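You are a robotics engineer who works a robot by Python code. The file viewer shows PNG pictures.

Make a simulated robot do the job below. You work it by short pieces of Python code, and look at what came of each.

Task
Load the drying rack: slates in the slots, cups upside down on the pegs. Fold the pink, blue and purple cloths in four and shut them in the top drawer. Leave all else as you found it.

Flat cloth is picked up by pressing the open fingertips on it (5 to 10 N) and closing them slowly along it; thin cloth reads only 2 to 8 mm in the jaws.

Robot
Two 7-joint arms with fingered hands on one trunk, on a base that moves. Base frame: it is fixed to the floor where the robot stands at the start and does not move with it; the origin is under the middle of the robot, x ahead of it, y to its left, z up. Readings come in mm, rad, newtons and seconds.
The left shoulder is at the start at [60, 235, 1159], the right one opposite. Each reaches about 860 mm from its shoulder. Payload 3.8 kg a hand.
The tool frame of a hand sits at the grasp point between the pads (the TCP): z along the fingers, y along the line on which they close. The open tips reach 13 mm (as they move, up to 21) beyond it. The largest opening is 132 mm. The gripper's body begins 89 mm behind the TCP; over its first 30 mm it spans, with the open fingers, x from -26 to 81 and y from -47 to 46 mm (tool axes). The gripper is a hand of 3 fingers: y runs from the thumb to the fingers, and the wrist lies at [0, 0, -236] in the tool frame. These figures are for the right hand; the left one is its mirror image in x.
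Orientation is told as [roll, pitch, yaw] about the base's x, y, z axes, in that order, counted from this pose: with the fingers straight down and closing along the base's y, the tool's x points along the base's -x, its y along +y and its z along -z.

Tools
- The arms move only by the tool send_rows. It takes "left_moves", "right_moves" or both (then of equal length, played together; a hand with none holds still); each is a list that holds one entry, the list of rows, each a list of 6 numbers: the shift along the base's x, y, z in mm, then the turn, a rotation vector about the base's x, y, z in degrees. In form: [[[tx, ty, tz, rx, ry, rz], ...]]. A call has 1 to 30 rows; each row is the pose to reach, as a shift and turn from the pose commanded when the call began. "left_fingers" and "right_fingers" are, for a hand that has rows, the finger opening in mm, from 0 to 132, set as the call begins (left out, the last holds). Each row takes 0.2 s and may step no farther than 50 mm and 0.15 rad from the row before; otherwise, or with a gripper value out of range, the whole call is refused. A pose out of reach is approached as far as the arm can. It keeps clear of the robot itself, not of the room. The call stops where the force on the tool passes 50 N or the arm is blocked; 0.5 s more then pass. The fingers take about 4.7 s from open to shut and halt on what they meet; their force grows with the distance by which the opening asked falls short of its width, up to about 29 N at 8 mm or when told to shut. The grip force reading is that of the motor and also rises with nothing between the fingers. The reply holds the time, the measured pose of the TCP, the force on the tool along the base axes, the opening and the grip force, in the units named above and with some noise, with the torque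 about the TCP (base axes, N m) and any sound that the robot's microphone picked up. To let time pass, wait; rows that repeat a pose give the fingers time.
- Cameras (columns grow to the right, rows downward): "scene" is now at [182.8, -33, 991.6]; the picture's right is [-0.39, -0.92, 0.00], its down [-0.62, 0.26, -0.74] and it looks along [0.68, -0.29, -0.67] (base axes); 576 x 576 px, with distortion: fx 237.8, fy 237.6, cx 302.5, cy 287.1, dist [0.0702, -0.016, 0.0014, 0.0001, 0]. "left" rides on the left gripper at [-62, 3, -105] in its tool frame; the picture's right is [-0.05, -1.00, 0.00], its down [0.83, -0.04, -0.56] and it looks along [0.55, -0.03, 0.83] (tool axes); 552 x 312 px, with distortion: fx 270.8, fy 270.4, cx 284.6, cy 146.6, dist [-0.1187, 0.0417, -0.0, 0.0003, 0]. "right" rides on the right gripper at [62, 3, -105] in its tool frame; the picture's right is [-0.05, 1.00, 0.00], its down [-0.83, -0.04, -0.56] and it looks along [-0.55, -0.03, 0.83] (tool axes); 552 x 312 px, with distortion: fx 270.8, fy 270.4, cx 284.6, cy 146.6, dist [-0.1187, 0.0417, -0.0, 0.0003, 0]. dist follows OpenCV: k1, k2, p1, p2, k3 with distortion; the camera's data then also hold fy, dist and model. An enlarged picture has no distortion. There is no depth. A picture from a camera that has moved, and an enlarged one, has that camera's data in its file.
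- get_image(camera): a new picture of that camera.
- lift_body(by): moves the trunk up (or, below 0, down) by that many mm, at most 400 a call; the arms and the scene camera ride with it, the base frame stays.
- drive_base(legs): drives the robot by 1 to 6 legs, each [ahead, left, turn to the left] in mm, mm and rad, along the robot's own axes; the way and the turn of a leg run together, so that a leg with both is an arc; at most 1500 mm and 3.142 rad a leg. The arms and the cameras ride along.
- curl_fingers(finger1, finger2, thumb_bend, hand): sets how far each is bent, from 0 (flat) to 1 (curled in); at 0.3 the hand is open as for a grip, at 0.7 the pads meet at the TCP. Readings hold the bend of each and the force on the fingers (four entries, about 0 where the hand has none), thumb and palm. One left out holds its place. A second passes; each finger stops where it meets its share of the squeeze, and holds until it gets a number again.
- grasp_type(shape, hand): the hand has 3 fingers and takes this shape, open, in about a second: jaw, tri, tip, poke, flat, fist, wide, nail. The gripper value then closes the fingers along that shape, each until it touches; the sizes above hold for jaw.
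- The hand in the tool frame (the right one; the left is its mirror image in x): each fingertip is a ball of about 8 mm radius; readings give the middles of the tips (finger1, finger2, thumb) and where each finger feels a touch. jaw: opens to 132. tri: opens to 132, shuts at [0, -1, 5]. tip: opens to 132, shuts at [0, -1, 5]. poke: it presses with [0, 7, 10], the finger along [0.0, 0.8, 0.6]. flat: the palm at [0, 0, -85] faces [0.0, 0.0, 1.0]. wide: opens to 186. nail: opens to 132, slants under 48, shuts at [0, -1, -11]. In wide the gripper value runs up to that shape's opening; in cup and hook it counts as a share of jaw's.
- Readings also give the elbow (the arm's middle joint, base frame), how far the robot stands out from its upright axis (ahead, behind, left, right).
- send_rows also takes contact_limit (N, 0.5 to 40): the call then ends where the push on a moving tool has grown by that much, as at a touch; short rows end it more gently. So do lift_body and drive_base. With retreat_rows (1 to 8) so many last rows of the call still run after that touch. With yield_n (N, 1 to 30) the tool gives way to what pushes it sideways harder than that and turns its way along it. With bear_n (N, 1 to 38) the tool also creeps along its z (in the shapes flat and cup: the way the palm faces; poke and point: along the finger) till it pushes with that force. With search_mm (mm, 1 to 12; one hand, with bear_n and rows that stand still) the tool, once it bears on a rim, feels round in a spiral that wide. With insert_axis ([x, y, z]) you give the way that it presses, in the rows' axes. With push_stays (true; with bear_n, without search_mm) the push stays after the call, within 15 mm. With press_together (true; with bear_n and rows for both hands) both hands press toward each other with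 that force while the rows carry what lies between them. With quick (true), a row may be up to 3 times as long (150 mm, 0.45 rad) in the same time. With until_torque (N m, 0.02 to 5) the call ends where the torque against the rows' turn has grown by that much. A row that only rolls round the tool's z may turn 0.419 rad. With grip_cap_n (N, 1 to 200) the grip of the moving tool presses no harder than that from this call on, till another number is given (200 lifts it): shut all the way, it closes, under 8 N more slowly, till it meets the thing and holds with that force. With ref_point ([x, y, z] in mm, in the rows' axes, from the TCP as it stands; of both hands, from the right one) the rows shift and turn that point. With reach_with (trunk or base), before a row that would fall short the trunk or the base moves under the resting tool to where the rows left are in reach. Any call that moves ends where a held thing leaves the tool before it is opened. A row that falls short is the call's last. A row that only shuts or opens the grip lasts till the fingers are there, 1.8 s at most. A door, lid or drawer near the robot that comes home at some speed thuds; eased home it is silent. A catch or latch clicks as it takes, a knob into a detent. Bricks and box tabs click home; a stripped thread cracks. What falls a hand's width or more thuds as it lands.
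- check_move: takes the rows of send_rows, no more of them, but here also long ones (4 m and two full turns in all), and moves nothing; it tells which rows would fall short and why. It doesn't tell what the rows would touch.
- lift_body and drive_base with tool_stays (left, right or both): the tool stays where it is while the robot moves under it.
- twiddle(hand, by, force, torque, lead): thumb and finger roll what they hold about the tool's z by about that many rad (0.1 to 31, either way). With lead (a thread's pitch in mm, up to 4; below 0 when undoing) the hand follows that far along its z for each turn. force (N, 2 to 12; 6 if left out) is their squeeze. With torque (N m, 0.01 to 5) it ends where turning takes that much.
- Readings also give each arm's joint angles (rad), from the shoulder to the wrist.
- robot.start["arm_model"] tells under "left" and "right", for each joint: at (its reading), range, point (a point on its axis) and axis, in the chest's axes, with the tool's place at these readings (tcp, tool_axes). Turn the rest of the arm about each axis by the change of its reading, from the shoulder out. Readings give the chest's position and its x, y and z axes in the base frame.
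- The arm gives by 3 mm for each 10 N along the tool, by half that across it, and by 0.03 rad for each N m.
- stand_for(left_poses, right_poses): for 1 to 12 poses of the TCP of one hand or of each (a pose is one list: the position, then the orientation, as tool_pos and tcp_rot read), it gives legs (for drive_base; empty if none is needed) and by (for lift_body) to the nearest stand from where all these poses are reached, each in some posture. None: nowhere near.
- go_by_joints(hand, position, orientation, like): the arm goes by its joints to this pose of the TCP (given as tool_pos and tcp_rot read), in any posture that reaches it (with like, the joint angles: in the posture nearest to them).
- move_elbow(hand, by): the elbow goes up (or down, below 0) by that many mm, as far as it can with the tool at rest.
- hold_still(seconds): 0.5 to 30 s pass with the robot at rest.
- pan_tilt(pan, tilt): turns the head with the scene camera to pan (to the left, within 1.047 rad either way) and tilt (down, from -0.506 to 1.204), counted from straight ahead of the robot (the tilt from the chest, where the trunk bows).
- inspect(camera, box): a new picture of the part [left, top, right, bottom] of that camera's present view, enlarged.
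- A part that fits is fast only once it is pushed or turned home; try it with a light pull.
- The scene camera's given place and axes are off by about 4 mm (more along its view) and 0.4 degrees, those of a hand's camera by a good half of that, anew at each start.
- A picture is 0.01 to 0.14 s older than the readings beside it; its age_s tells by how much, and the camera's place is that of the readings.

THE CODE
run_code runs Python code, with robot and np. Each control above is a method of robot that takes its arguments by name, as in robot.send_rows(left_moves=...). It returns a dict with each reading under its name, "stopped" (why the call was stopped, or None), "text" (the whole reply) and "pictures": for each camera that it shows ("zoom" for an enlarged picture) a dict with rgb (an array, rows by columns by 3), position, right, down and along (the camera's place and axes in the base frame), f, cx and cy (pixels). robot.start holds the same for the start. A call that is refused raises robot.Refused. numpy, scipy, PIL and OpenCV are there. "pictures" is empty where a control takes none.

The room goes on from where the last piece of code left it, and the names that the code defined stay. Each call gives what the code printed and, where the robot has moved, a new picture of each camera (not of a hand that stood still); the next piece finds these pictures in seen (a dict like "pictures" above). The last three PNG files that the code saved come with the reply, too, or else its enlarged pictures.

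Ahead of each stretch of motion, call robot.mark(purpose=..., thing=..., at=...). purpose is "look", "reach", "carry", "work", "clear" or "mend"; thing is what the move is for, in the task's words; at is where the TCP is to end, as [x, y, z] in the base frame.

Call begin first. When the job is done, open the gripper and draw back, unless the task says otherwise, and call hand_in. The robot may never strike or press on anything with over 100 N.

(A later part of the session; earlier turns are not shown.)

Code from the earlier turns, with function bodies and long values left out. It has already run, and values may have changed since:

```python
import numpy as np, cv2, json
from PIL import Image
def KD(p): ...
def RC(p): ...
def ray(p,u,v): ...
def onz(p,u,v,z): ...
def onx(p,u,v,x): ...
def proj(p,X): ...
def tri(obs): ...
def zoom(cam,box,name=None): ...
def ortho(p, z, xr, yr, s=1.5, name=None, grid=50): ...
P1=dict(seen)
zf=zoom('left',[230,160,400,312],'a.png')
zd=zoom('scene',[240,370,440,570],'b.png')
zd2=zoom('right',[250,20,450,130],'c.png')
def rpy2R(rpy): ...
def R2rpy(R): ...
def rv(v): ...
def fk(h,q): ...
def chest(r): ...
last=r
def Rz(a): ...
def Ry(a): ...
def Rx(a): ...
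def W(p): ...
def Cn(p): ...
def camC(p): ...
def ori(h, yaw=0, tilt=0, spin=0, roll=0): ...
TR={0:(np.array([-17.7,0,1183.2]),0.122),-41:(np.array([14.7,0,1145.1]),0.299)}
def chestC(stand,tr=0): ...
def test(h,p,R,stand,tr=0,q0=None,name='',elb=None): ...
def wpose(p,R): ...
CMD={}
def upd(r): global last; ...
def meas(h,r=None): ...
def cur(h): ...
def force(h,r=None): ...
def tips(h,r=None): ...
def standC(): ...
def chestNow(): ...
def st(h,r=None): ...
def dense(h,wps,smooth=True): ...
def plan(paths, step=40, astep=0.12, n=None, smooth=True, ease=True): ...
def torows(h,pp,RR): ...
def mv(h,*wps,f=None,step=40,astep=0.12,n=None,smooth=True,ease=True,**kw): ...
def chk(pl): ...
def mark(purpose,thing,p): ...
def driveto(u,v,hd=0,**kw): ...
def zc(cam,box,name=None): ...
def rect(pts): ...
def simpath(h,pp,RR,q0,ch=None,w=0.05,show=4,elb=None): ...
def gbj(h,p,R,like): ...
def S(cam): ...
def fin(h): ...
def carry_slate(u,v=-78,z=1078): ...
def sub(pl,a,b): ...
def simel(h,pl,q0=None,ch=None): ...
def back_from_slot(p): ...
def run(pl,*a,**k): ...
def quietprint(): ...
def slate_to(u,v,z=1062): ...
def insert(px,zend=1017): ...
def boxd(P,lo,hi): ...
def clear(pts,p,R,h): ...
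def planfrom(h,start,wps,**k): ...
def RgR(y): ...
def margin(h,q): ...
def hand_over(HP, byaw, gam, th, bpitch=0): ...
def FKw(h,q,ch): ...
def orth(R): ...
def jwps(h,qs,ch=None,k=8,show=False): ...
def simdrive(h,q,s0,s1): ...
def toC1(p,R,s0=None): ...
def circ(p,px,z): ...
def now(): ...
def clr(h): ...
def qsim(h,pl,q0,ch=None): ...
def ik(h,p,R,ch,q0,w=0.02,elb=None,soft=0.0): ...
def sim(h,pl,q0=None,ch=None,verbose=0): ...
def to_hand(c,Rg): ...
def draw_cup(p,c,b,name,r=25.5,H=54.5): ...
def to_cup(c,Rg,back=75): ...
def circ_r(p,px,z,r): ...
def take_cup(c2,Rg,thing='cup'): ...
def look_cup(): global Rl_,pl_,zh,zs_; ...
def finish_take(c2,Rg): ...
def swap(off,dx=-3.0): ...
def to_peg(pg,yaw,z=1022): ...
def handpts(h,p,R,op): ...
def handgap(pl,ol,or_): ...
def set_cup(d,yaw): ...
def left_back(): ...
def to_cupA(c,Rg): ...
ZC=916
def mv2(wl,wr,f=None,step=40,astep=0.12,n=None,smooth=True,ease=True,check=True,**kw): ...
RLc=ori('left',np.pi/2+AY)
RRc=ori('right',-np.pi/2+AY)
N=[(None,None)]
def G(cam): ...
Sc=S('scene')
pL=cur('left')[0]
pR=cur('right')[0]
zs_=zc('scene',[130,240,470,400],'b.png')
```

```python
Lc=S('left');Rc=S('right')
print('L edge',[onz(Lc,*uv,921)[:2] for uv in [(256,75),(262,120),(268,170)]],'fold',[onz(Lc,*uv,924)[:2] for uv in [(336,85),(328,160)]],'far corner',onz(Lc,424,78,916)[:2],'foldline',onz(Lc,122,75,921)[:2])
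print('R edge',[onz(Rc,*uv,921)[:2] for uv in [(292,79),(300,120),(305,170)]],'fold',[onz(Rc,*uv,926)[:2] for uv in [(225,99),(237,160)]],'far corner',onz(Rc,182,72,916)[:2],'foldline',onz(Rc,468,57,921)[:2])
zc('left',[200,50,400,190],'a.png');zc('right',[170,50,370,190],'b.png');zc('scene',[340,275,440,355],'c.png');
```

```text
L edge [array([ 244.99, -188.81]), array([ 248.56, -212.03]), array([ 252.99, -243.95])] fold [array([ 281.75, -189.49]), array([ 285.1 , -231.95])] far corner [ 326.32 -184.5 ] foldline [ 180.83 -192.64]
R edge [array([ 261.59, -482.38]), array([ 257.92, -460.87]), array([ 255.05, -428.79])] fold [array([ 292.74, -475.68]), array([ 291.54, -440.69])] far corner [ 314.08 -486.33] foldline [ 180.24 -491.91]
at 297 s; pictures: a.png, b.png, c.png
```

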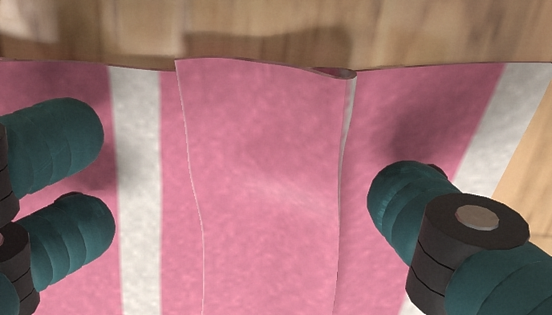

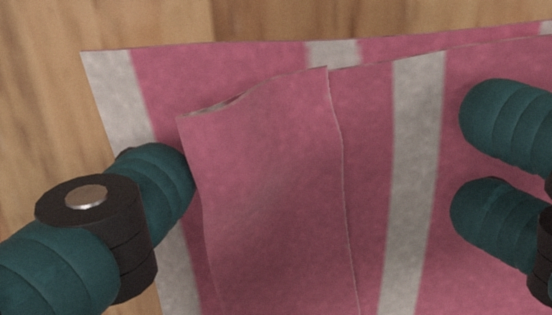

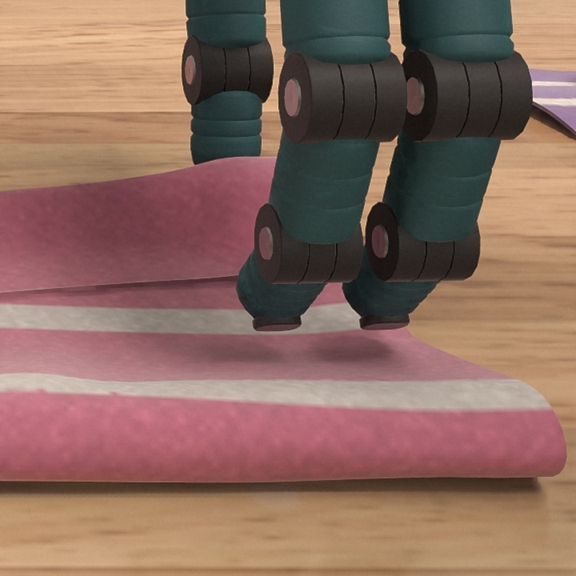

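```python
mark('mend','pink cloth',[251,-459,930])
pL=cur('left')[0];pR=cur('right')[0]
r=mv2([(pL+[0,0,20],RLc)],[(pR+[0,0,20],RRc)],n=2,check=False,quiet=True)
r=mv2([([241,-212,950],RLc),([241,-212,934],RLc)],[([250.5,-459,950],RRc),([250.5,-459,934],RRc)],n=9,f=13,check=False,quiet=True)
r=mv2(N,N,n=1,hold=5,bear_n=3,check=False)
zc('left',[200,50,400,190],'a.png');zc('right',[170,50,370,190],'b.png');
```

```text
left joints allow a turn about the tool's z of: [4.014, -2.443] | right joints allow a turn about the tool's z of: [5.585, -0.698]
   left joints allow a turn about the tool's z of: [4.014, -2.443] | right joints allow a turn about the tool's z of: [5.585, -0.873]
left p [ 241.5 -211.8  929.5] z [-0. -0. -1.] y [-1.   -0.03  0.  ] F [-0.1  0.5  4.5] M [ 0.06 -0.06  0.02] open 12.5 grip 0.1 elbow [  71.  -17. 1313.] q [ 1.97  0.8  -2.03  1.6  -1.13  1.01  0.97] stop None
right p [ 250.5 -459.2  929.2] z [-0. -0. -1.] y [-1.   -0.02  0.  ] F [ 0.7 -0.7  4. ] M [ 0.03 -0.07  0.  ] open 13.2 grip 0.1 elbow [  83. -671. 1292.] q [ 1.9   0.77 -1.9   1.54  1.94 -1.1  -2.16] stop None
   left joints allow a turn about the tool's z of: [4.014, -2.443] | right joints allow a turn about the tool's z of: [5.585, -0.873]
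at 302 s; pictures: scene, right, left, a.png, b.png
```

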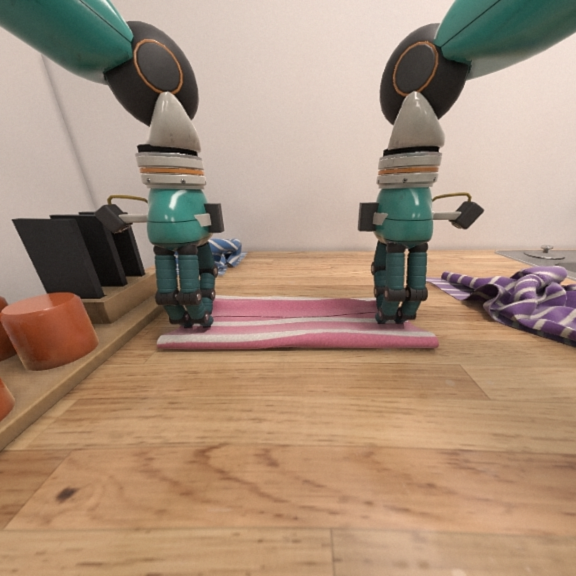

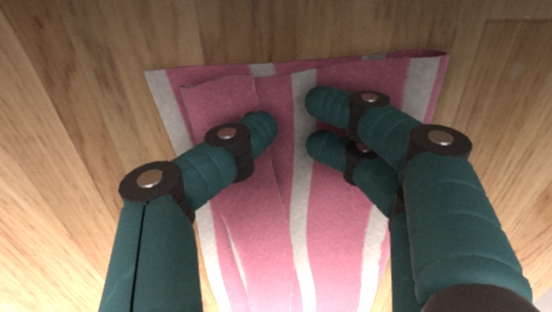

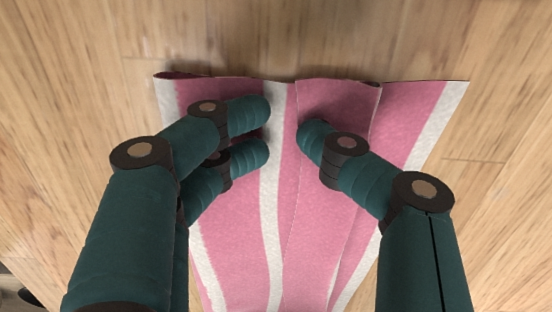

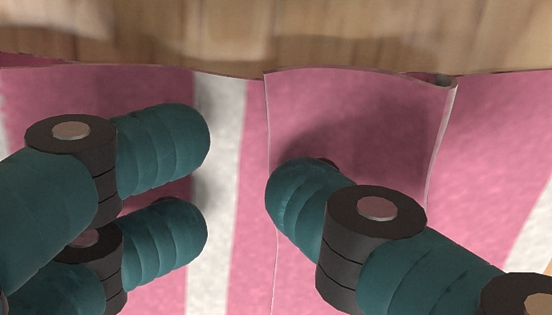

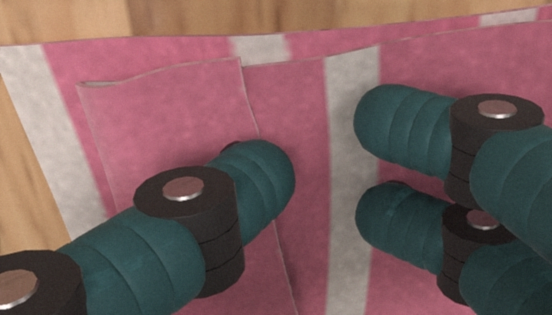

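```python
CMD.clear();pL=meas('left')[0];pR=meas('right')[0]
r=mv2([(pL+[36,0,0],RLc)],[(pR+[36,0,0],RRc)],n=13,ease=False,f=85,bear_n=3,check=False)
zs_=zc('scene',[130,240,470,400],'b.png')
```

```text
left p [ 276.3 -211.9  928.4] z [ 0.  0. -1.] y [-1.   -0.02  0.  ] F [-1.2 -0.2  4.3] M [0.05 0.08 0.01] open 54.8 grip 0.1 elbow [  80.  -30. 1296.] q [ 1.92  0.75 -1.99  1.43 -1.1   1.07  0.86] stop None
right p [ 285.8 -459.4  928.6] z [-0. -0. -1.] y [-1.   -0.02  0.  ] F [-0.4  0.2  2.6] M [ 0.03  0.   -0.02] open 51.5 grip 0.7 elbow [  92. -657. 1274.] q [ 1.85  0.71 -1.86  1.36  1.97 -1.16 -2.27] stop None
   left joints allow a turn about the tool's z of: [3.84, -2.443] | right joints allow a turn about the tool's z of: [5.585, -0.698]
at 305 s; pictures: scene, right, left, b.png
```

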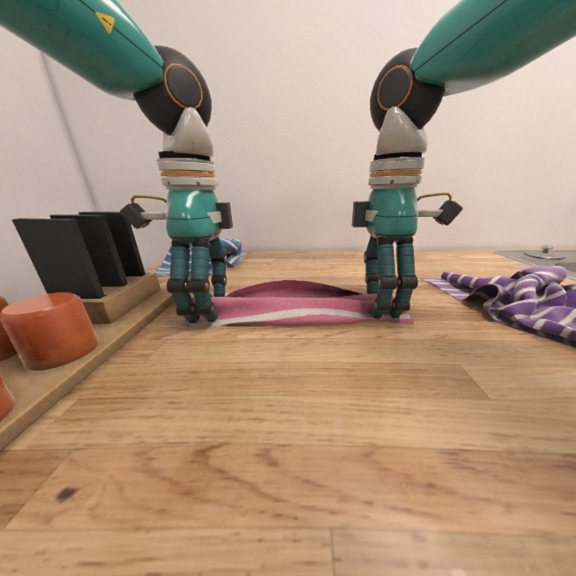

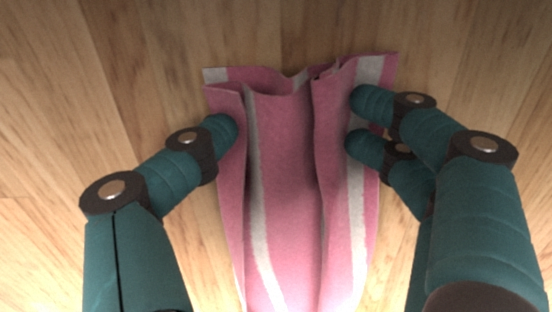

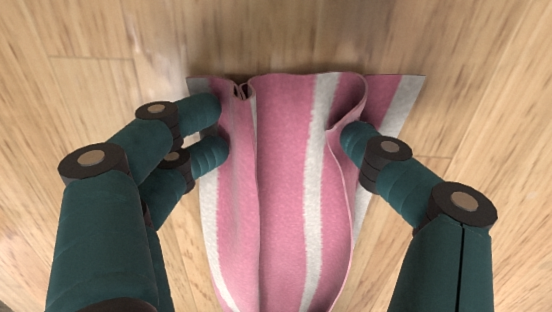

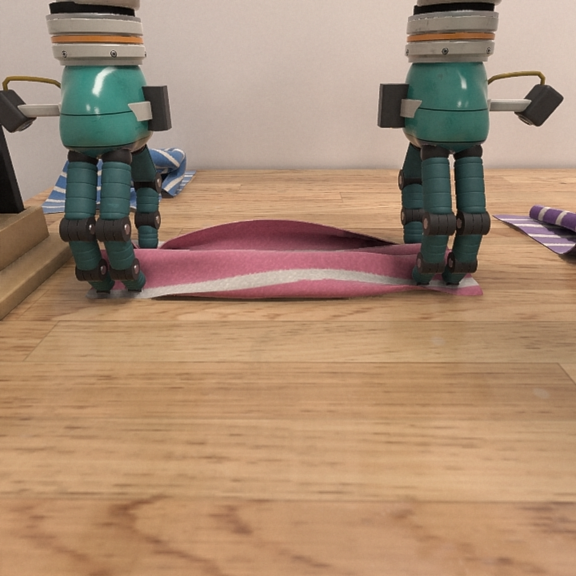

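```python
print(r['text'][-600:]);print(last['left_fingertips'],last['right_fingertips'],last['left_bend'])
CMD.clear();pL=meas('left')[0];pR=meas('right')[0]
r=mv2([(pL+[0,0,65],RLc)],[(pR+[0,0,65],RRc)],step=25)
zs_=zc('scene',[150,250,450,370],'a.png');zl_=zc('left',[150,10,430,190],'b.png');zr_=zc('right',[140,10,420,190],'c.png')
```

```text
_fingertips: [[12.3, 33.4, 4.8], [-11.7, 33.7, 4.2], [0.3, -34.5, 3.7]]
right_joint angles: [1.848, 0.707, -1.861, 1.356, 1.967, -1.159, -2.272]
right_elbow: [466.2, -519.2, 1274.1]
left joints allow a turn about the tool's z of: [3.84, -2.443]
right joints allow a turn about the tool's z of: [5.585, -0.698]
trunk travel left (down, up): [-484.0, -2.0]
robot x, y, heading: [184.9, -165.0, -0.142]
stands out: [590.0, 280.0, 400.0, 390.0]
chest position: [162.8, -163.5, 1185.0]
chest axes: [[0.9841, -0.1402, -0.1093], [0.1411, 0.99, 0.0001], [0.1082, -0.0155, 0.994]]
head pan, tilt: [0.0, 0.398]
[[-11.8, 36.3, 6.0], [12.2, 34.3, 5.6], [-0.4, -35.5, 4.0]] [[12.3, 33.4, 4.8], [-11.7, 33.7, 4.2], [0.3, -34.5, 3.7]] [0.53, 0.54, 0.53]
left p [ 275.7 -211.8  992.4] z [ 0.  0. -1.] y [-1.   -0.02 -0.  ] F [ 0.  -0.3  0. ] M [0.05 0.01 0.01] open 81.2 grip 0.0 elbow [  66.  -23. 1328.] q [ 2.01  0.8  -1.95  1.44 -1.05  1.18  0.84] stop None
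right p [ 285.  -459.   992.6] z [-0. -0. -1.] y [-1.   -0.02  0.  ] F [ 0.  -0.1 -0.2] M [-0.01 -0.   -0.01] open 81.5 grip 0.1 elbow [  81. -662. 1307.] q [ 1.94  0.75 -1.82  1.37  2.02 -1.26 -2.29] stop None
   left joints allow a turn about the tool's z of: [3.84, -2.443] | right joints allow a turn about the tool's z of: [5.585, -0.698]
at 306 s; pictures: scene, right, left, a.png, b.png, c.png
```

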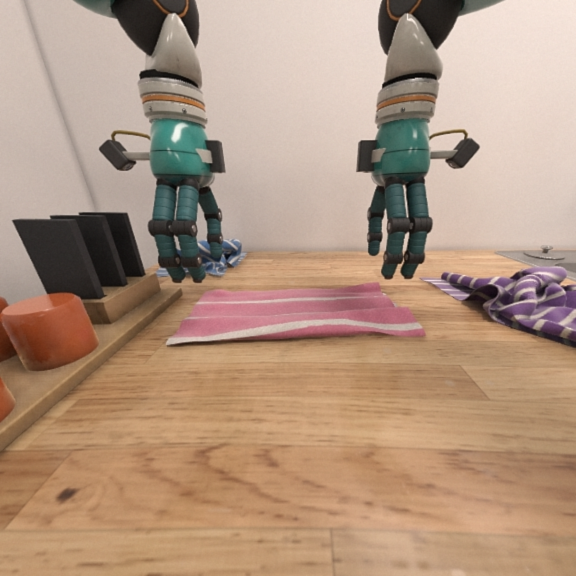

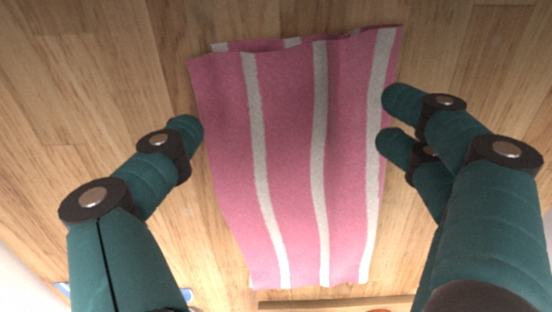

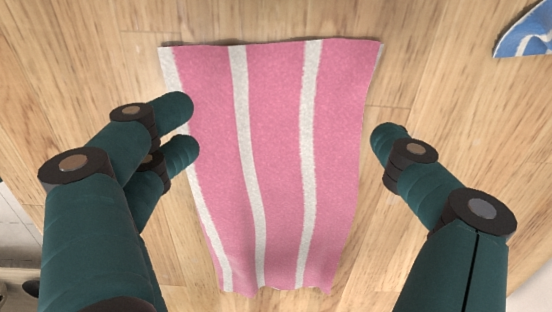

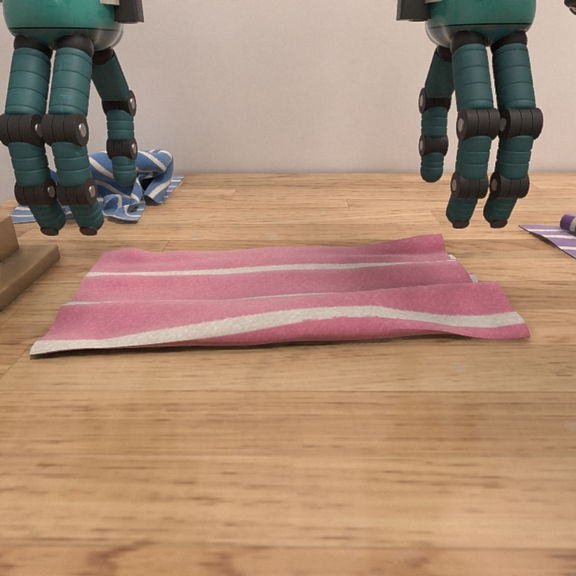

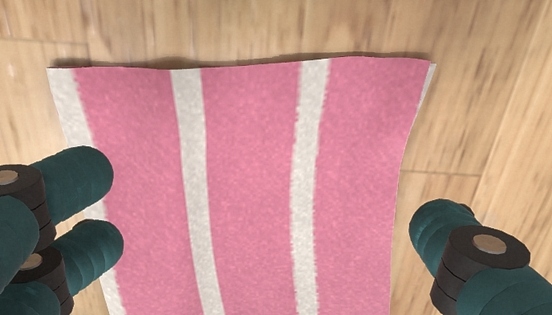

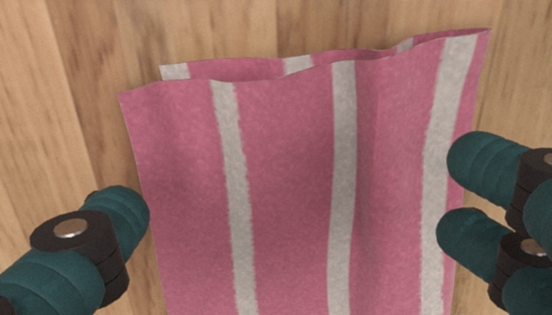

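```python
Lc=S('left');Rc=S('right')
A=ortho(Lc,918,(150,400),(-540,-140),1.8);B=ortho(Rc,918,(150,400),(-540,-140),1.8)
Image.fromarray(np.vstack([A,B])).save('a.png')
print('L',[onz(zl_,*uv,917)[:2] for uv in [(48,68),(431,61),(436,65)]],'R',[onz(zr_,*uv,917)[:2] for uv in [(490,28),(160,66),(118,93)]])
zc('scene',[340,270,450,350],'b.png');
```

```text
L [array([ 190.58, -196.29]), array([ 336.9, -183.7]), array([ 339.21, -185.  ])] R [array([ 207.31, -492.14]), array([ 331.16, -482.56]), array([ 349.69, -472.89])]
at 306 s; pictures: a.png, b.png
```

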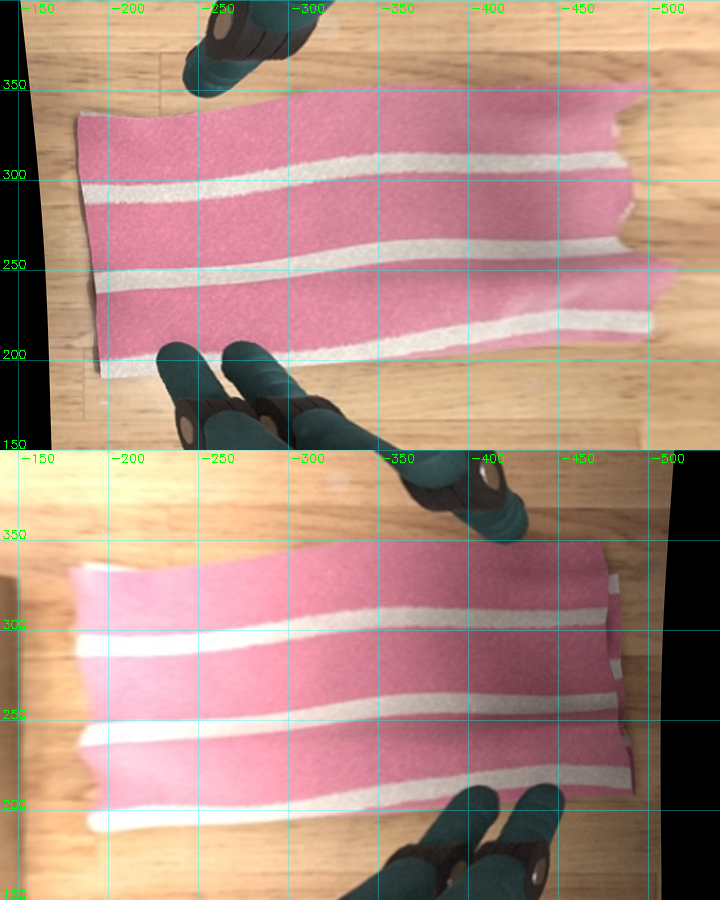

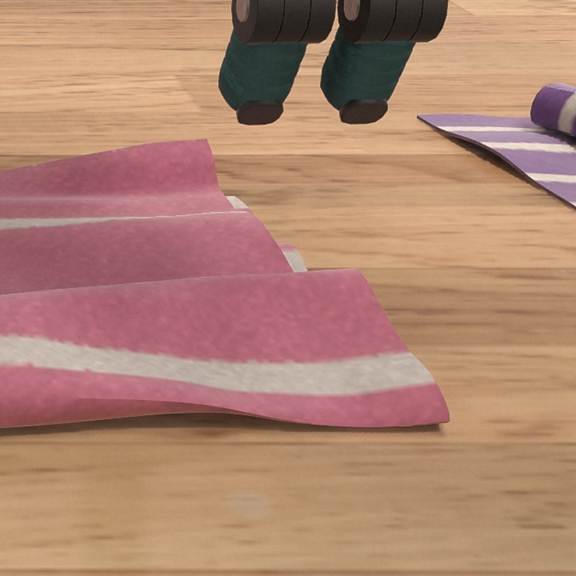

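```python
q=camC(zf)
print('legs behind',[onz(q,*uv,0).round(0) for uv in [(245,60),(88,38)]])
print('shelf edge',[onz(q,*uv,z).round(0) for uv,z in [((80,110),120),((170,122),120),((80,110),0)]])
q=camC(P1['scene'])
for n,uv in dict(tl=(72,458),bl=(92,530),tr=(503,374),br=(494,426),cab_l=(48,464),under=(200,433)).items(): print(n,onx(q,*uv,27).round(0))
print('counter underside',onx(q,200,431,2).round(0))
r_=camC(zd);print('bar',tri([(r_,83,284),(camC(zd2),460,216)]),tri([(r_,484,190),(camC(zd2),80,182)]),tri([(r_,116,208),(camC(zd2),402,266)]))
g=G('right');Image.fromarray(g['rgb']).save('a.png')
```

```text
legs behind [array([-829., -327.,    0.]), array([-839.,  134.,    0.])]
shelf edge [array([-1005.,   120.,   120.]), array([-1002.,  -139.,   120.]), array([-1144.,   135.,     0.])]
tl [ 27. -35. 849.]
bl [ 27. -37. 746.]
tr [  27. -639.  849.]
br [  27. -642.  744.]
cab_l [ 27. -14. 848.]
under [  27. -160.  844.]
counter underside [   2. -165.  870.]
bar (array([   1.15, -237.81,  803.45]), [1.3, 1.3]) (array([  -2.59, -435.62,  809.71]), [3.3, 3.3]) (array([  31.77, -258.44,  806.81]), [0.1, 0.1])
at 306 s; pictures: a.png
```

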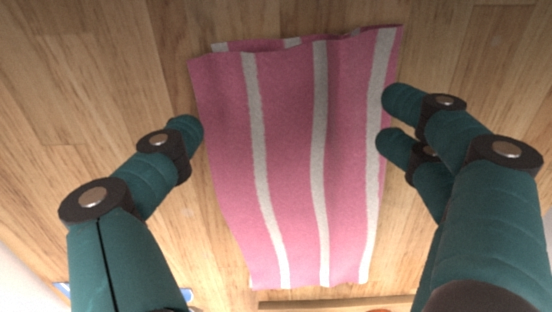

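```python
CMD.clear()
aL=np.array([214,-228.]);aR=np.array([230,-460.]);eL=np.array([34,-222.]);eR=np.array([34,-454.])
pl=plan({'left':[([*aL,940],RLc),([*eL,930],RLc)],'right':[([*aR,940],RRc),([*eR,930],RRc)]},smooth=False)
a_=sim('left',pl);b_=sim('right',pl);t=chk(pl)
if 'fall short' not in t and min(a_[2],b_[2])>10:
    mark('reach','pink cloth',[*aR,930])
    r=mv2([([*aL,965],RLc),([*aL,935],RLc)],[([*aR,965],RRc),([*aR,935],RRc)],f=14,n=13,quiet=True)
    r=mv2(N,N,n=1,hold=4,bear_n=3,check=False)
    mark('work','pink cloth',[*eR,930]);zl=meas('left')[0][2];zr=meas('right')[0][2]
    r=mv2([([*eL,zl],RLc)],[([*eR,zr],RRc)],step=20,bear_n=3,check=False)
    CMD.clear();pL=meas('left')[0];pR=meas('right')[0]
    mark('clear','pink cloth',pR+[30,0,70])
    r=mv2([(pL+[0,0,25],RLc),(pL+[40,0,80],RLc)],[(pR+[0,0,25],RRc),(pR+[40,0,80],RRc)],step=30)
    A=ortho(G('left'),918,(-20,230),(-540,-140),1.8);B=ortho(G('right'),918,(-20,230),(-540,-140),1.8)
    Image.fromarray(np.vstack([A,B])).save('a.png');zb_=zc('scene',[150,225,260,290],'b.png')
```

```text
left rows 8 err 0.0 clear 40 slates @1 min margin 0.11 J4 maxstep 0.15 end [ 2.17  0.9  -2.12  2.4  -1.52  0.81  1.74] [  37.   -3. 1370.]
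right rows 8 err 0.0 clear 49 bottletop @2 min margin 0.13 J4 maxstep 0.17 end [ 2.04  0.89 -1.95  2.38  1.6  -0.95 -1.38] [  56. -697. 1339.]
every row is in reach
left fingertips at the last pose, as now bent (base frame): [[425.0, -62.0, 924.0], [422.0, -86.0, 924.0], [523.0, -87.0, 923.0]]
right fingertips at the last pose, as now bent (base frame): [[389.0, -316.0, 922.0], [392.0, -292.0, 923.0], [490.0, -317.0, 923.0]]
   left joints allow a turn about the tool's z of: [4.189, -2.269] | right joints allow a turn about the tool's z of: [5.585, -0.873]
left p [ 215.2 -228.5  928.5] z [-0. -0. -1.] y [-1.   -0.02  0.  ] F [-0.   0.1  2.3] M [ 0.02 -0.04  0.01] open 13.9 grip 0.0 elbow [  69.  -20. 1322.] q [ 2.    0.8  -2.03  1.71 -1.17  0.98  1.08] stop None
right p [ 231.6 -459.8  928.4] z [ 0.01  0.   -1.  ] y [-1.   -0.02 -0.01] F [ 0.  -0.7  2.4] M [0.08 0.01 0.01] open 15.2 grip 0.1 elbow [  79. -684. 1294.] q [ 1.89  0.81 -1.88  1.65  1.88 -1.09 -2.08] stop None
   left joints allow a turn about the tool's z of: [4.189, -2.269] | right joints allow a turn about the tool's z of: [5.585, -0.873]
left p [  33.8 -221.4  927.6] z [ 0. -0. -1.] y [-1.   -0.02 -0.  ] F [ 0.9 -0.4  3.9] M [ 0.01 -0.1   0.01] open 14.5 grip 0.0 elbow [  39.   -1. 1368.] q [ 2.16  0.9  -2.12  2.41 -1.54  0.81  1.76] stop None
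right p [  33.8 -454.1  927.4] z [-0.  0. -1.] y [-1.   -0.02  0.  ] F [1.2 0.1 4.7] M [ 0.05 -0.04 -0.02] open 13.5 grip 0.1 elbow [  59. -708. 1322.] q [ 1.97  0.91 -1.88  2.38  1.58 -1.   -1.38] stop None
   left joints allow a turn about the tool's z of: [4.712, -1.222] | right joints allow a turn about the tool's z of: [4.363, -1.571]
left p [  73.5 -222.  1007.1] z [ 0. -0. -1.] y [-1.   -0.02 -0.  ] F [-0.2 -0.2  0. ] M [ 0.04 -0.05  0.  ] open 13.5 grip 0.1 elbow [   4.   24. 1399.] q [ 2.28  1.03 -2.02  2.27 -1.19  0.98  1.42] stop None
right p [  73.5 -454.4 1006.6] z [ 0.  0. -1.] y [-1.   -0.02 -0.  ] F [-0.4 -0.4 -0.1] M [ 0.05 -0.06  0.  ] open 11.9 grip 0.1 elbow [  30. -727. 1360.] q [ 2.09  1.02 -1.78  2.26  1.88 -1.13 -1.65] stop None
   left joints allow a turn about the tool's z of: [4.538, -2.094] | right joints allow a turn about the tool's z of: [5.236, -1.396]
at 315 s; pictures: scene, right, left, a.png, b.png
```

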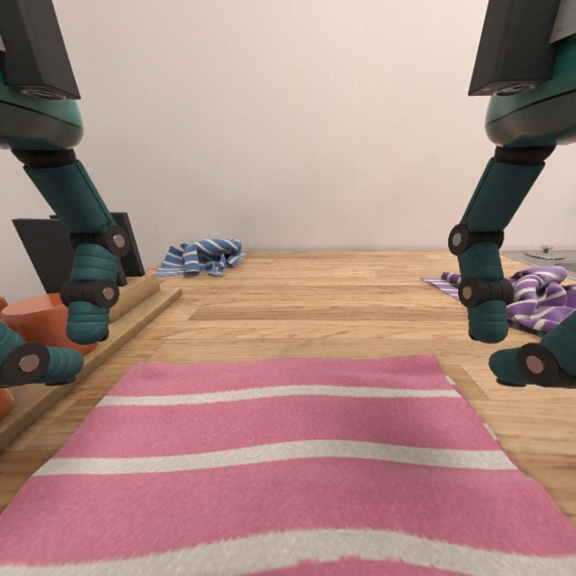

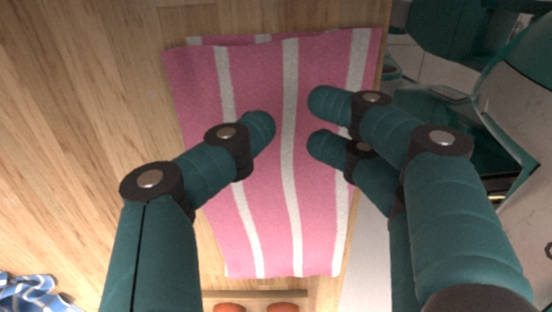

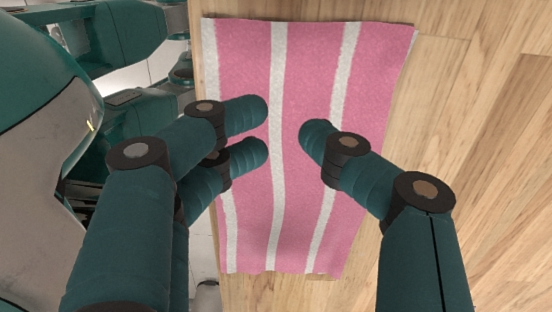

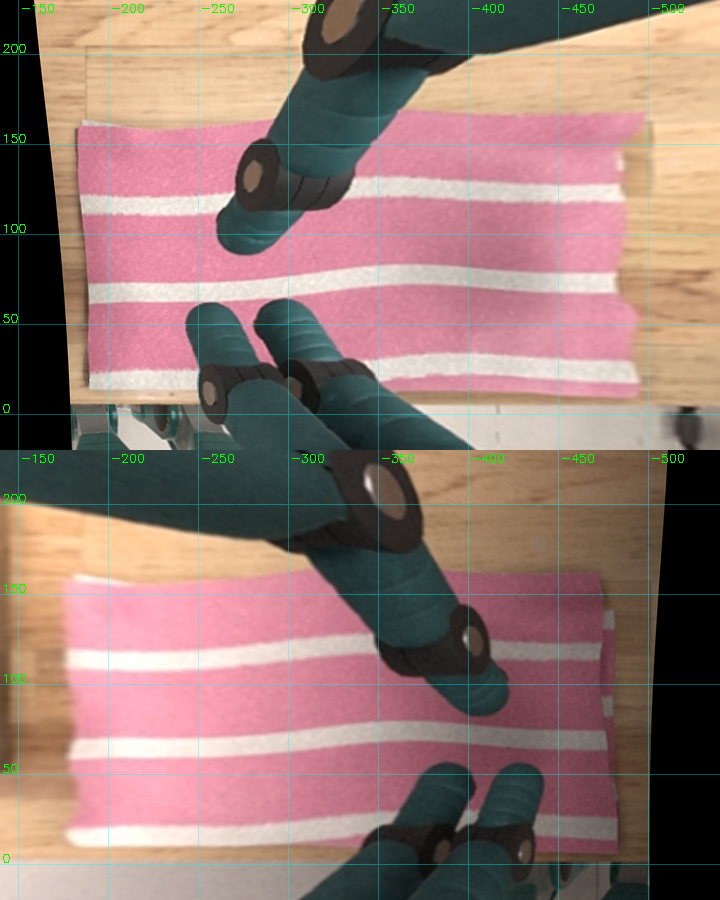

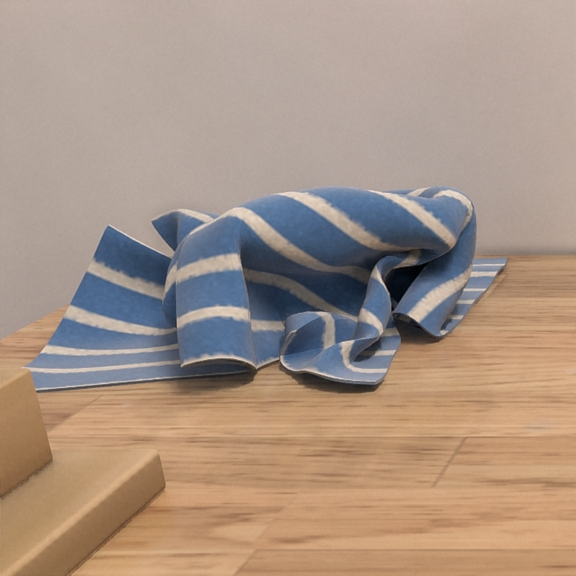

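```python
CMD.clear()
pl=plan({'left':[([250,-230,1080],ori('left',0.9,0.3)),([465,-140,1065],ori('left',0.1,0.72))]},astep=0.135)
a_=sim('left',pl);t=chk(pl)
if 'fall short' not in t and a_[2]>15:
    mark('reach','blue cloth',[465,-140,960]);r=run(pl,{'left':110})
    Lb=G('left');zb1=zc('left',[120,0,450,200],'a.png');ortho(Lb,925,(370,660),(-300,50),2.2,'b.png')
```

```text
left rows 14 err 0.0 clear 91 slates @13 min margin 0.30 J4 maxstep 0.17 end [ 1.99  0.84 -1.99  1.28 -1.67  0.78 -0.47] [  63.   -8. 1324.]
every row is in reach
left fingertips at the last pose, as now bent (base frame): [[923.0, -48.0, 1070.0], [906.0, -47.0, 1054.0], [913.0, -78.0, 1063.0]]
left p [ 464.  -139.  1070.3] z [ 0.67  0.08 -0.74] y [-0.11  0.99  0.01] F [-0.3  0.6  0.3] M [-0.07 -0.01 -0.05] open 109.6 grip 0.1 elbow [  63.   -6. 1325.] q [ 2.    0.85 -1.96  1.3  -1.71  0.81 -0.44] stop None
   left joints allow a turn about the tool's z of: [2.443, -3.491]
at 318 s; pictures: scene, left, a.png, b.png
```

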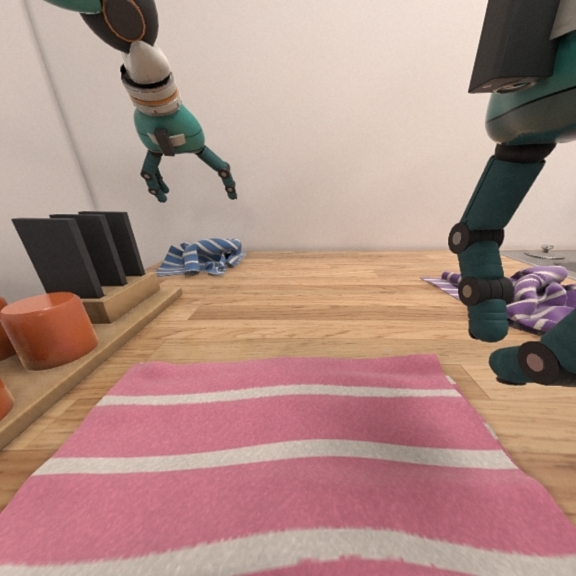

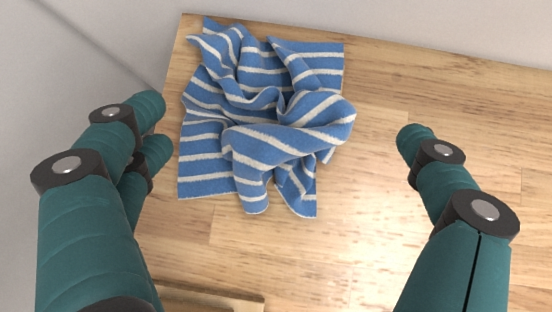

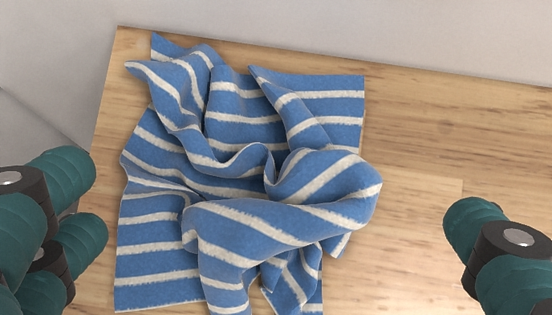

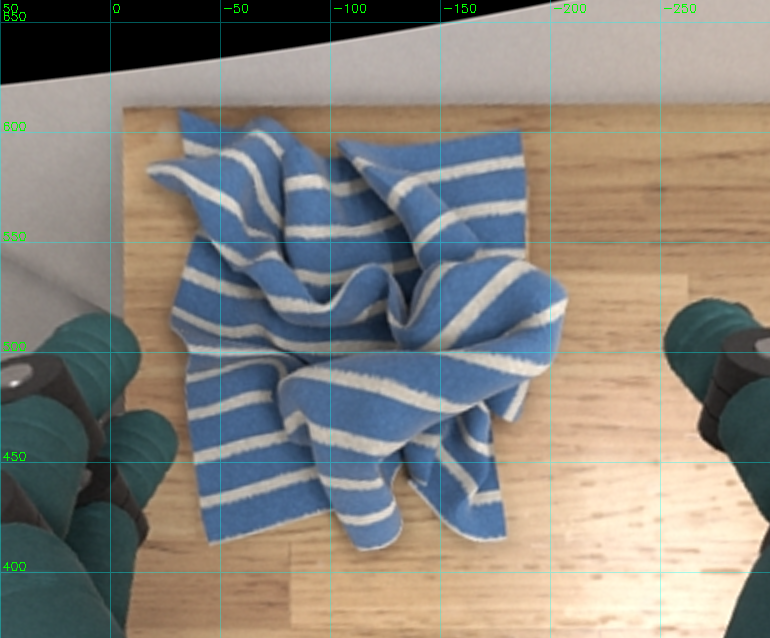

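```python
print([onz(Lb,*uv,916).round(1) for uv in [(178,198),(232,192),(180,170),(317,217),(300,217),(316,190)]])
zb2=zc('left',[160,140,350,240],'a.png')
CMD.clear()
for y,th in [(0.5,1.0),(0.35,1.0),(0.65,0.9),(0.5,0.85),(0.2,1.05)]:
    Rg=ori('right',y,th);c=np.array([432,-160,930.])
    pl=plan({'right':[([200,-420,1050],ori('right',0.3,0.3,-1.3)),(c-Rg[:,2]*60+[0,0,40],Rg),(c,Rg)]},astep=0.135);print(y,th,end=' ');sim('right',pl)
for y,th in [(0.0,0.5),(0.1,0.4),(0.3,0.5),(-0.2,0.45)]:
    Rg=ori('left',y,th);c=np.array([432,-72,930.])
    pl=plan({'left':[(c-Rg[:,2]*30+[0,0,40],Rg),(c,Rg)]},astep=0.135);print(y,th,end=' ');sim('left',pl)
```

```text
[array([412.8, -41.8, 916. ]), array([427.3, -95. , 916. ]), array([440.9, -38.4, 916. ]), array([ 415.2, -182.7,  916. ]), array([ 412.9, -165.9,  916. ]), array([ 441.7, -178.1,  916. ])]
0.5 1.0 right rows 21 err 0.0 clear 21 counter @20 min margin 0.16 J7 maxstep 0.22 end [ 1.92 -0.07 -2.4   0.79  0.96 -0.25 -2.84] [  68. -429. 1211.]
0.35 1.0 right rows 21 err 0.0 clear 21 counter @20 min margin 0.02 J7 maxstep 0.22 end [ 1.9  -0.13 -2.35  0.72  1.16 -0.42 -2.98] [  60. -415. 1200.]
0.65 0.9 right rows 22 err 11.5 clear 29 counter @21 min margin 0.02 J3 maxstep 0.25 end [ 1.97 -0.06 -2.55  0.81  1.16 -0.01 -2.98] [  68. -431. 1226.]
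0.5 0.85 right rows 21 err 22.7 clear 33 counter @20 min margin 0.02 J3 maxstep 0.37 end [ 2.02 -0.1  -2.55  0.87  1.31 -0.15 -2.98] [  60. -418. 1236.]
0.2 1.05 right rows 20 err 0.0 clear 17 counter @19 min margin 0.04 J7 maxstep 0.24 end [ 1.84 -0.2  -2.26  0.6   1.11 -0.61 -2.96] [  50. -402. 1175.]
0.0 0.5 left rows 6 err 0.0 clear 6 slates @5 min margin 0.60 J3 maxstep 0.15 end [ 1.74  0.92 -1.94  1.22 -1.49  0.71 -0.85] [  65.   35. 1255.]
0.1 0.4 left rows 5 err 0.0 clear 22 slates @4 min margin 0.61 J3 maxstep 0.18 end [ 1.72  0.85 -1.89  1.08 -1.39  0.86 -0.88] [  75.   16. 1247.]
0.3 0.5 left rows 5 err 0.0 clear 9 slates @4 min margin 0.57 J3 maxstep 0.08 end [ 1.78  0.84 -2.    1.19 -1.58  0.81 -0.44] [  76.    9. 1260.]
-0.2 0.45 left rows 6 err 0.0 clear 15 slates @5 min margin 0.61 J3 maxstep 0.26 end [ 1.67  0.93 -1.83  1.13 -1.33  0.77 -1.26] [  64.   41. 1240.]
at 318 s; pictures: a.png
```

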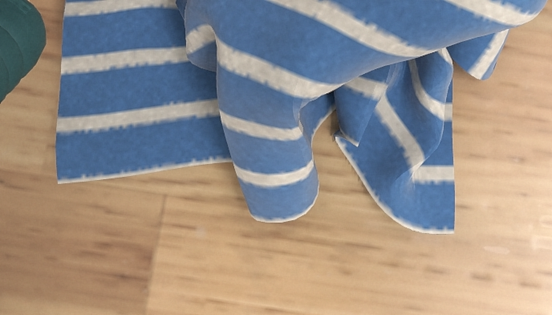

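```python
Ps=G('scene');Pl=G('left');Pr=G('right')
Image.fromarray(Ps['rgb']).resize((1152,1152),Image.BICUBIC).save('a.png')
Image.fromarray(Pl['rgb']).resize((1104,624),Image.BICUBIC).save('b.png')
Image.fromarray(Pr['rgb']).resize((1104,624),Image.BICUBIC).save('c.png')
print(Ps['position'],Pl['position'],Pr['position'])
```

```text
[ -37.34 -347.92 1082.2 ] [ 439.78 -140.2  1189.9 ] [  70.91 -516.48 1111.8 ]
at 318 s; pictures: a.png, b.png, c.png
```

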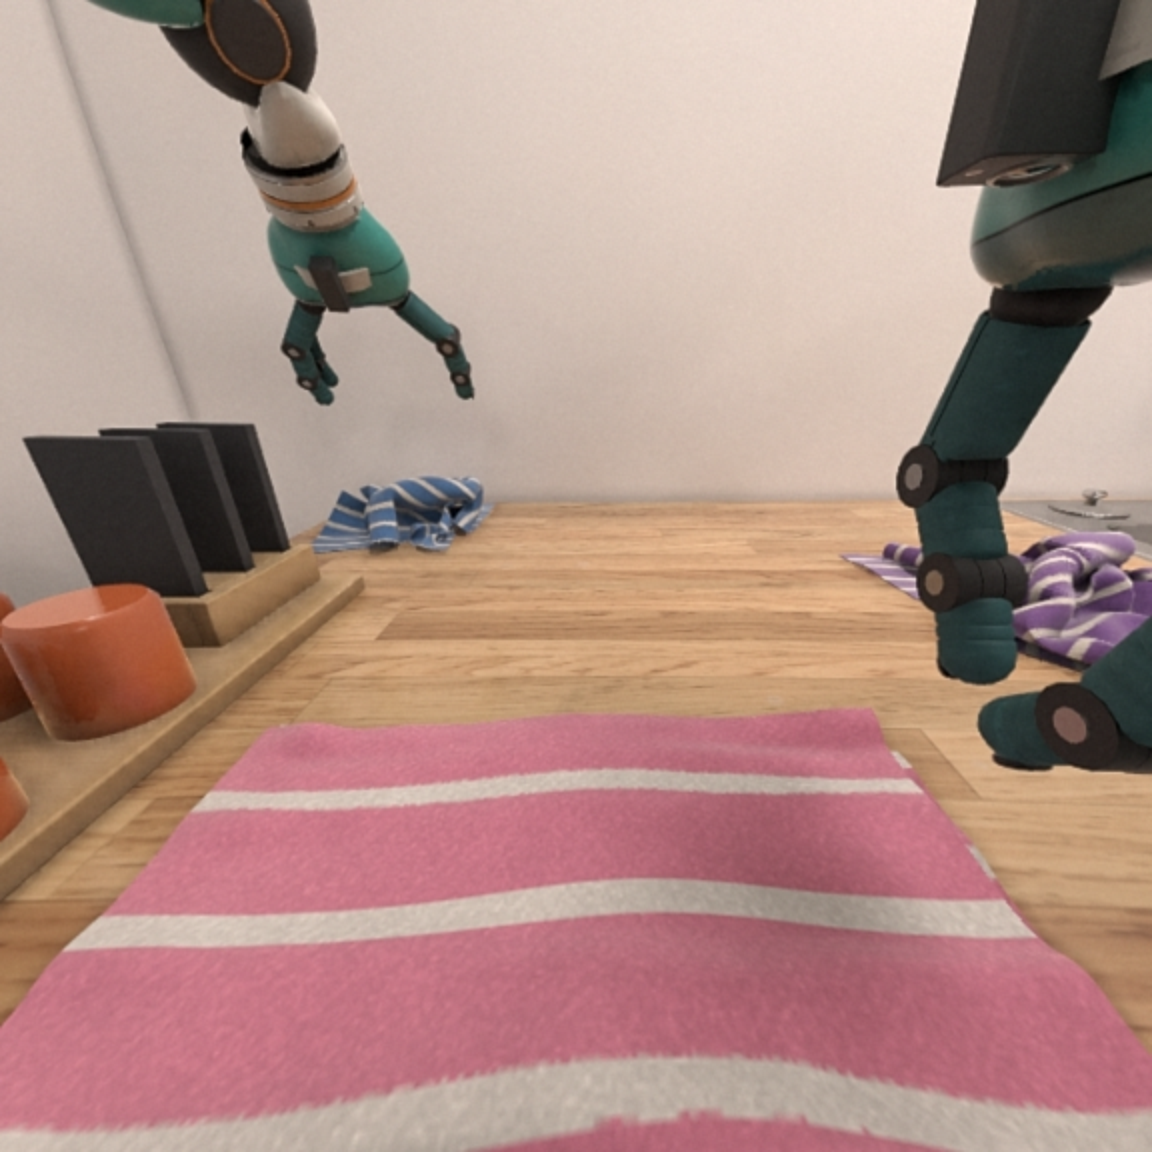

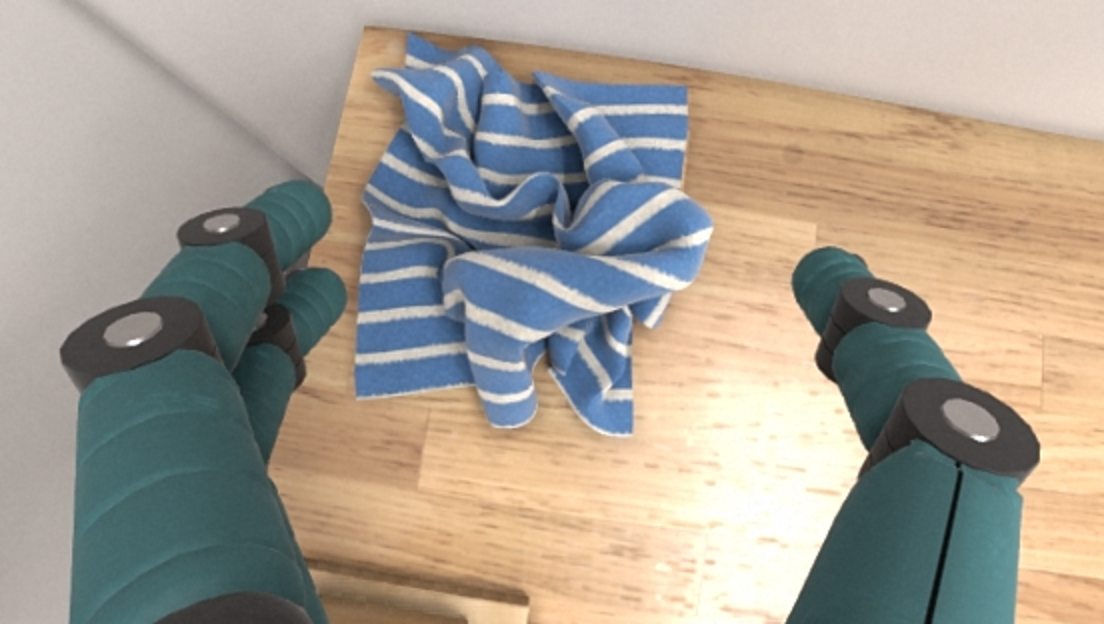

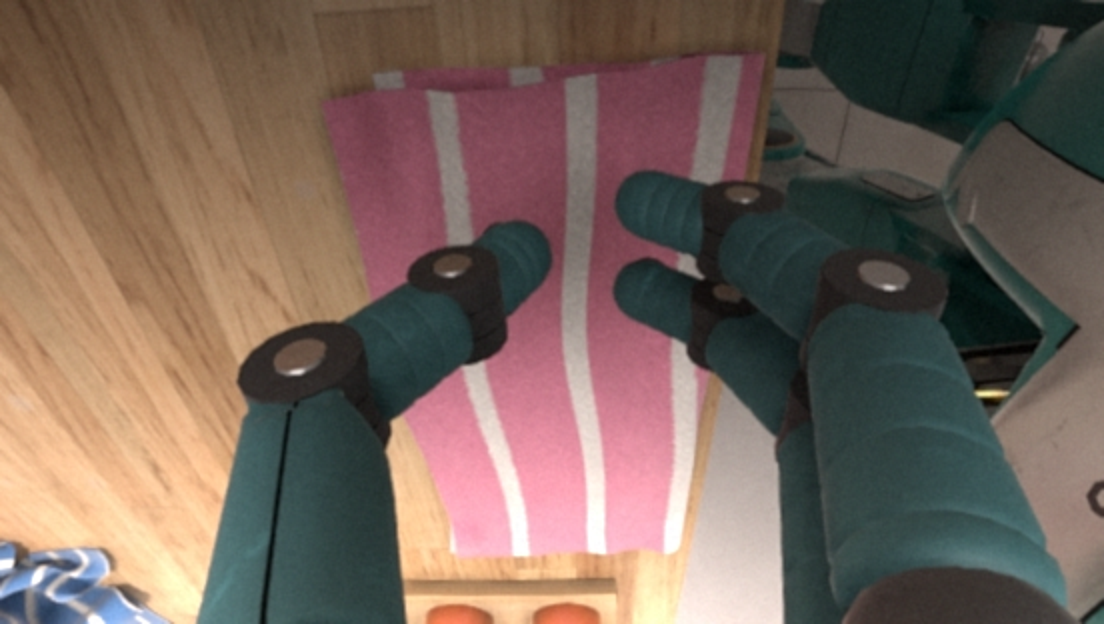

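```python
print(last['stands out'],TR)
print('L tips',last['left_fingertips'],'R tips',last['right_fingertips'])
def tipT(h,op,which):
    # fingertip centres in the tool frame at opening op
    y=8+op/2
    return {'a':np.array([12,y,4.6]),'b':np.array([-12,y,4.6]),'t':np.array([0,-y-1,4.0])}[which]
def lowtip(h,op,R):
    return max('ab',key=lambda w:-(R@tipT(h,op,w))[2])
def at(h,c,R,op,w): return (np.array(c,float)-R@tipT(h,op,w),R)
RL1=ori('left',0.1,0.4);RR1=ori('right',0.5,1.0)
wl=lowtip('left',8,RL1);wr=lowtip('right',8,RR1);print(wl,wr)
for h,R in(('left',RL1),('right',RR1)):
    print(h,[ (w,(R@tipT(h,8,w)).round(1)) for w in 'abt'])
WL=[at('left',(450,-100,1030),ori('left',0.1,0.6),8,wl),at('left',(430,-60,985),ori('left',0.1,0.45),8,wl),at('left',(424,-54,950),RL1,8,wl)]
WR=[(np.array([200,-420,1050.]),ori('right',0.3,0.3,-1.3)),at('right',(370,-260,1010),ori('right',0.5,0.85,-0.3),8,wr),at('right',(420,-180,955),RR1,8,wr)]
pl=plan({'left':WL,'right':WR})
ql=sim('left',pl)[0];qr=sim('right',pl,verbose=2)[0];print(handgap(pl,60,8))
```

```text
[720.0, 280.0, 420.0, 450.0] {0: (array([ -17.7,    0. , 1183.2]), 0.122), -41: (array([  14.7,    0. , 1145.1]), 0.299)}
L tips [[-12.3, 63.1, 6.6], [12.5, 62.7, 5.2], [-0.2, -64.7, 3.8]] R tips [[11.6, 15.4, 5.9], [-11.6, 14.6, 5.3], [0.1, -15.7, 3.9]]
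a b
left [('a', array([-10.4,  11. ,  -8.9])), ('b', array([11.6, 13.2,  0.4])), ('t', array([  2.8, -12.8,  -3.7]))]
right [('a', array([14.8, -5.6,  7.6])), ('b', array([  3.5, -11.8, -12.6])), ('t', array([-3.3, 13. , -2.2]))]
left rows 21 err 0.0 clear 34 slates @20 min margin 0.60 J3 maxstep 0.04 end [ 1.76  0.88 -1.87  1.07 -1.36  0.91 -0.92] [  71.   20. 1260.]
   0 [ 2.1   1.02 -1.77  2.23  1.87 -1.14 -1.7 ] [  30. -726. 1361.] 99 bottletop e0
   2 [ 2.11  1.01 -1.74  2.13  1.82 -1.16 -1.94] [  31. -721. 1364.] 106 bottletop e0
   4 [ 2.1   0.98 -1.72  2.04  1.74 -1.14 -2.16] [  36. -715. 1363.] 107 bottletop e0
   6 [ 2.08  0.94 -1.73  1.97  1.64 -1.09 -2.34] [  44. -703. 1357.] 105 bottletop e0
   8 [ 2.08  0.87 -1.74  1.91  1.52 -1.04 -2.48] [  55. -684. 1353.] 102 bottletop e0
   10 [ 2.06  0.79 -1.76  1.84  1.39 -0.98 -2.6 ] [  65. -663. 1346.] 96 bottletop e0
   12 [ 2.05  0.71 -1.79  1.77  1.27 -0.9  -2.73] [  75. -640. 1337.] 92 bottletop e0
   14 [ 2.08  0.61 -1.89  1.66  1.18 -0.74 -2.82] [  79. -608. 1337.] 104 bottletop e0
   16 [ 2.15  0.46 -2.07  1.51  1.11 -0.51 -2.84] [  77. -558. 1343.] 131 counter e0
   18 [ 2.13  0.25 -2.2   1.29  0.93 -0.39 -2.76] [  77. -497. 1314.] 100 counter e0
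   20 [ 2.03  0.04 -2.3   1.02  0.83 -0.33 -2.75] [  73. -448. 1259.] 59 counter e0
right rows 21 err 0.0 clear 59 counter @20 min margin 0.16 J7 maxstep 0.17 end [ 2.03  0.04 -2.3   1.02  0.83 -0.33 -2.75] [  73. -448. 1259.]
[280, 278, 275, 268, 261, 257, 248, 240, 231, 222, 210, 196, 181, 165, 146, 125, 103, 80, 53, 30, 19]
at 318 s; pictures: none, as the robot has not moved
```

```python
WL=[at('left',(450,-100,1030),ori('left',0.1,0.6),12,wl),at('left',(430,-58,985),ori('left',0.1,0.45),12,wl),at('left',(424,-52,950),RL1,12,wl)]
WR=[(np.array([200,-420,1050.]),ori('right',0.3,0.3,-1.3)),at('right',(365,-265,1010),ori('right',0.5,0.85,-0.3),12,wr),at('right',(415,-188,958),RR1,12,wr)]
CMD.clear()
pl=plan({'left':WL,'right':WR})
print(handgap(pl,30,12))
t=chk(pl)
```

```text
[280, 277, 274, 266, 260, 255, 247, 239, 230, 220, 208, 195, 181, 167, 152, 137, 119, 96, 71, 45, 34]
every row is in reach
left fingertips at the last pose, as now bent (base frame): [[909.0, 78.0, 953.0], [886.0, 79.0, 945.0], [891.0, -48.0, 951.0]]
right fingertips at the last pose, as now bent (base frame): [[868.0, -99.0, 978.0], [856.0, -103.0, 958.0], [850.0, -72.0, 969.0]]
at 318 s; pictures: scene
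```

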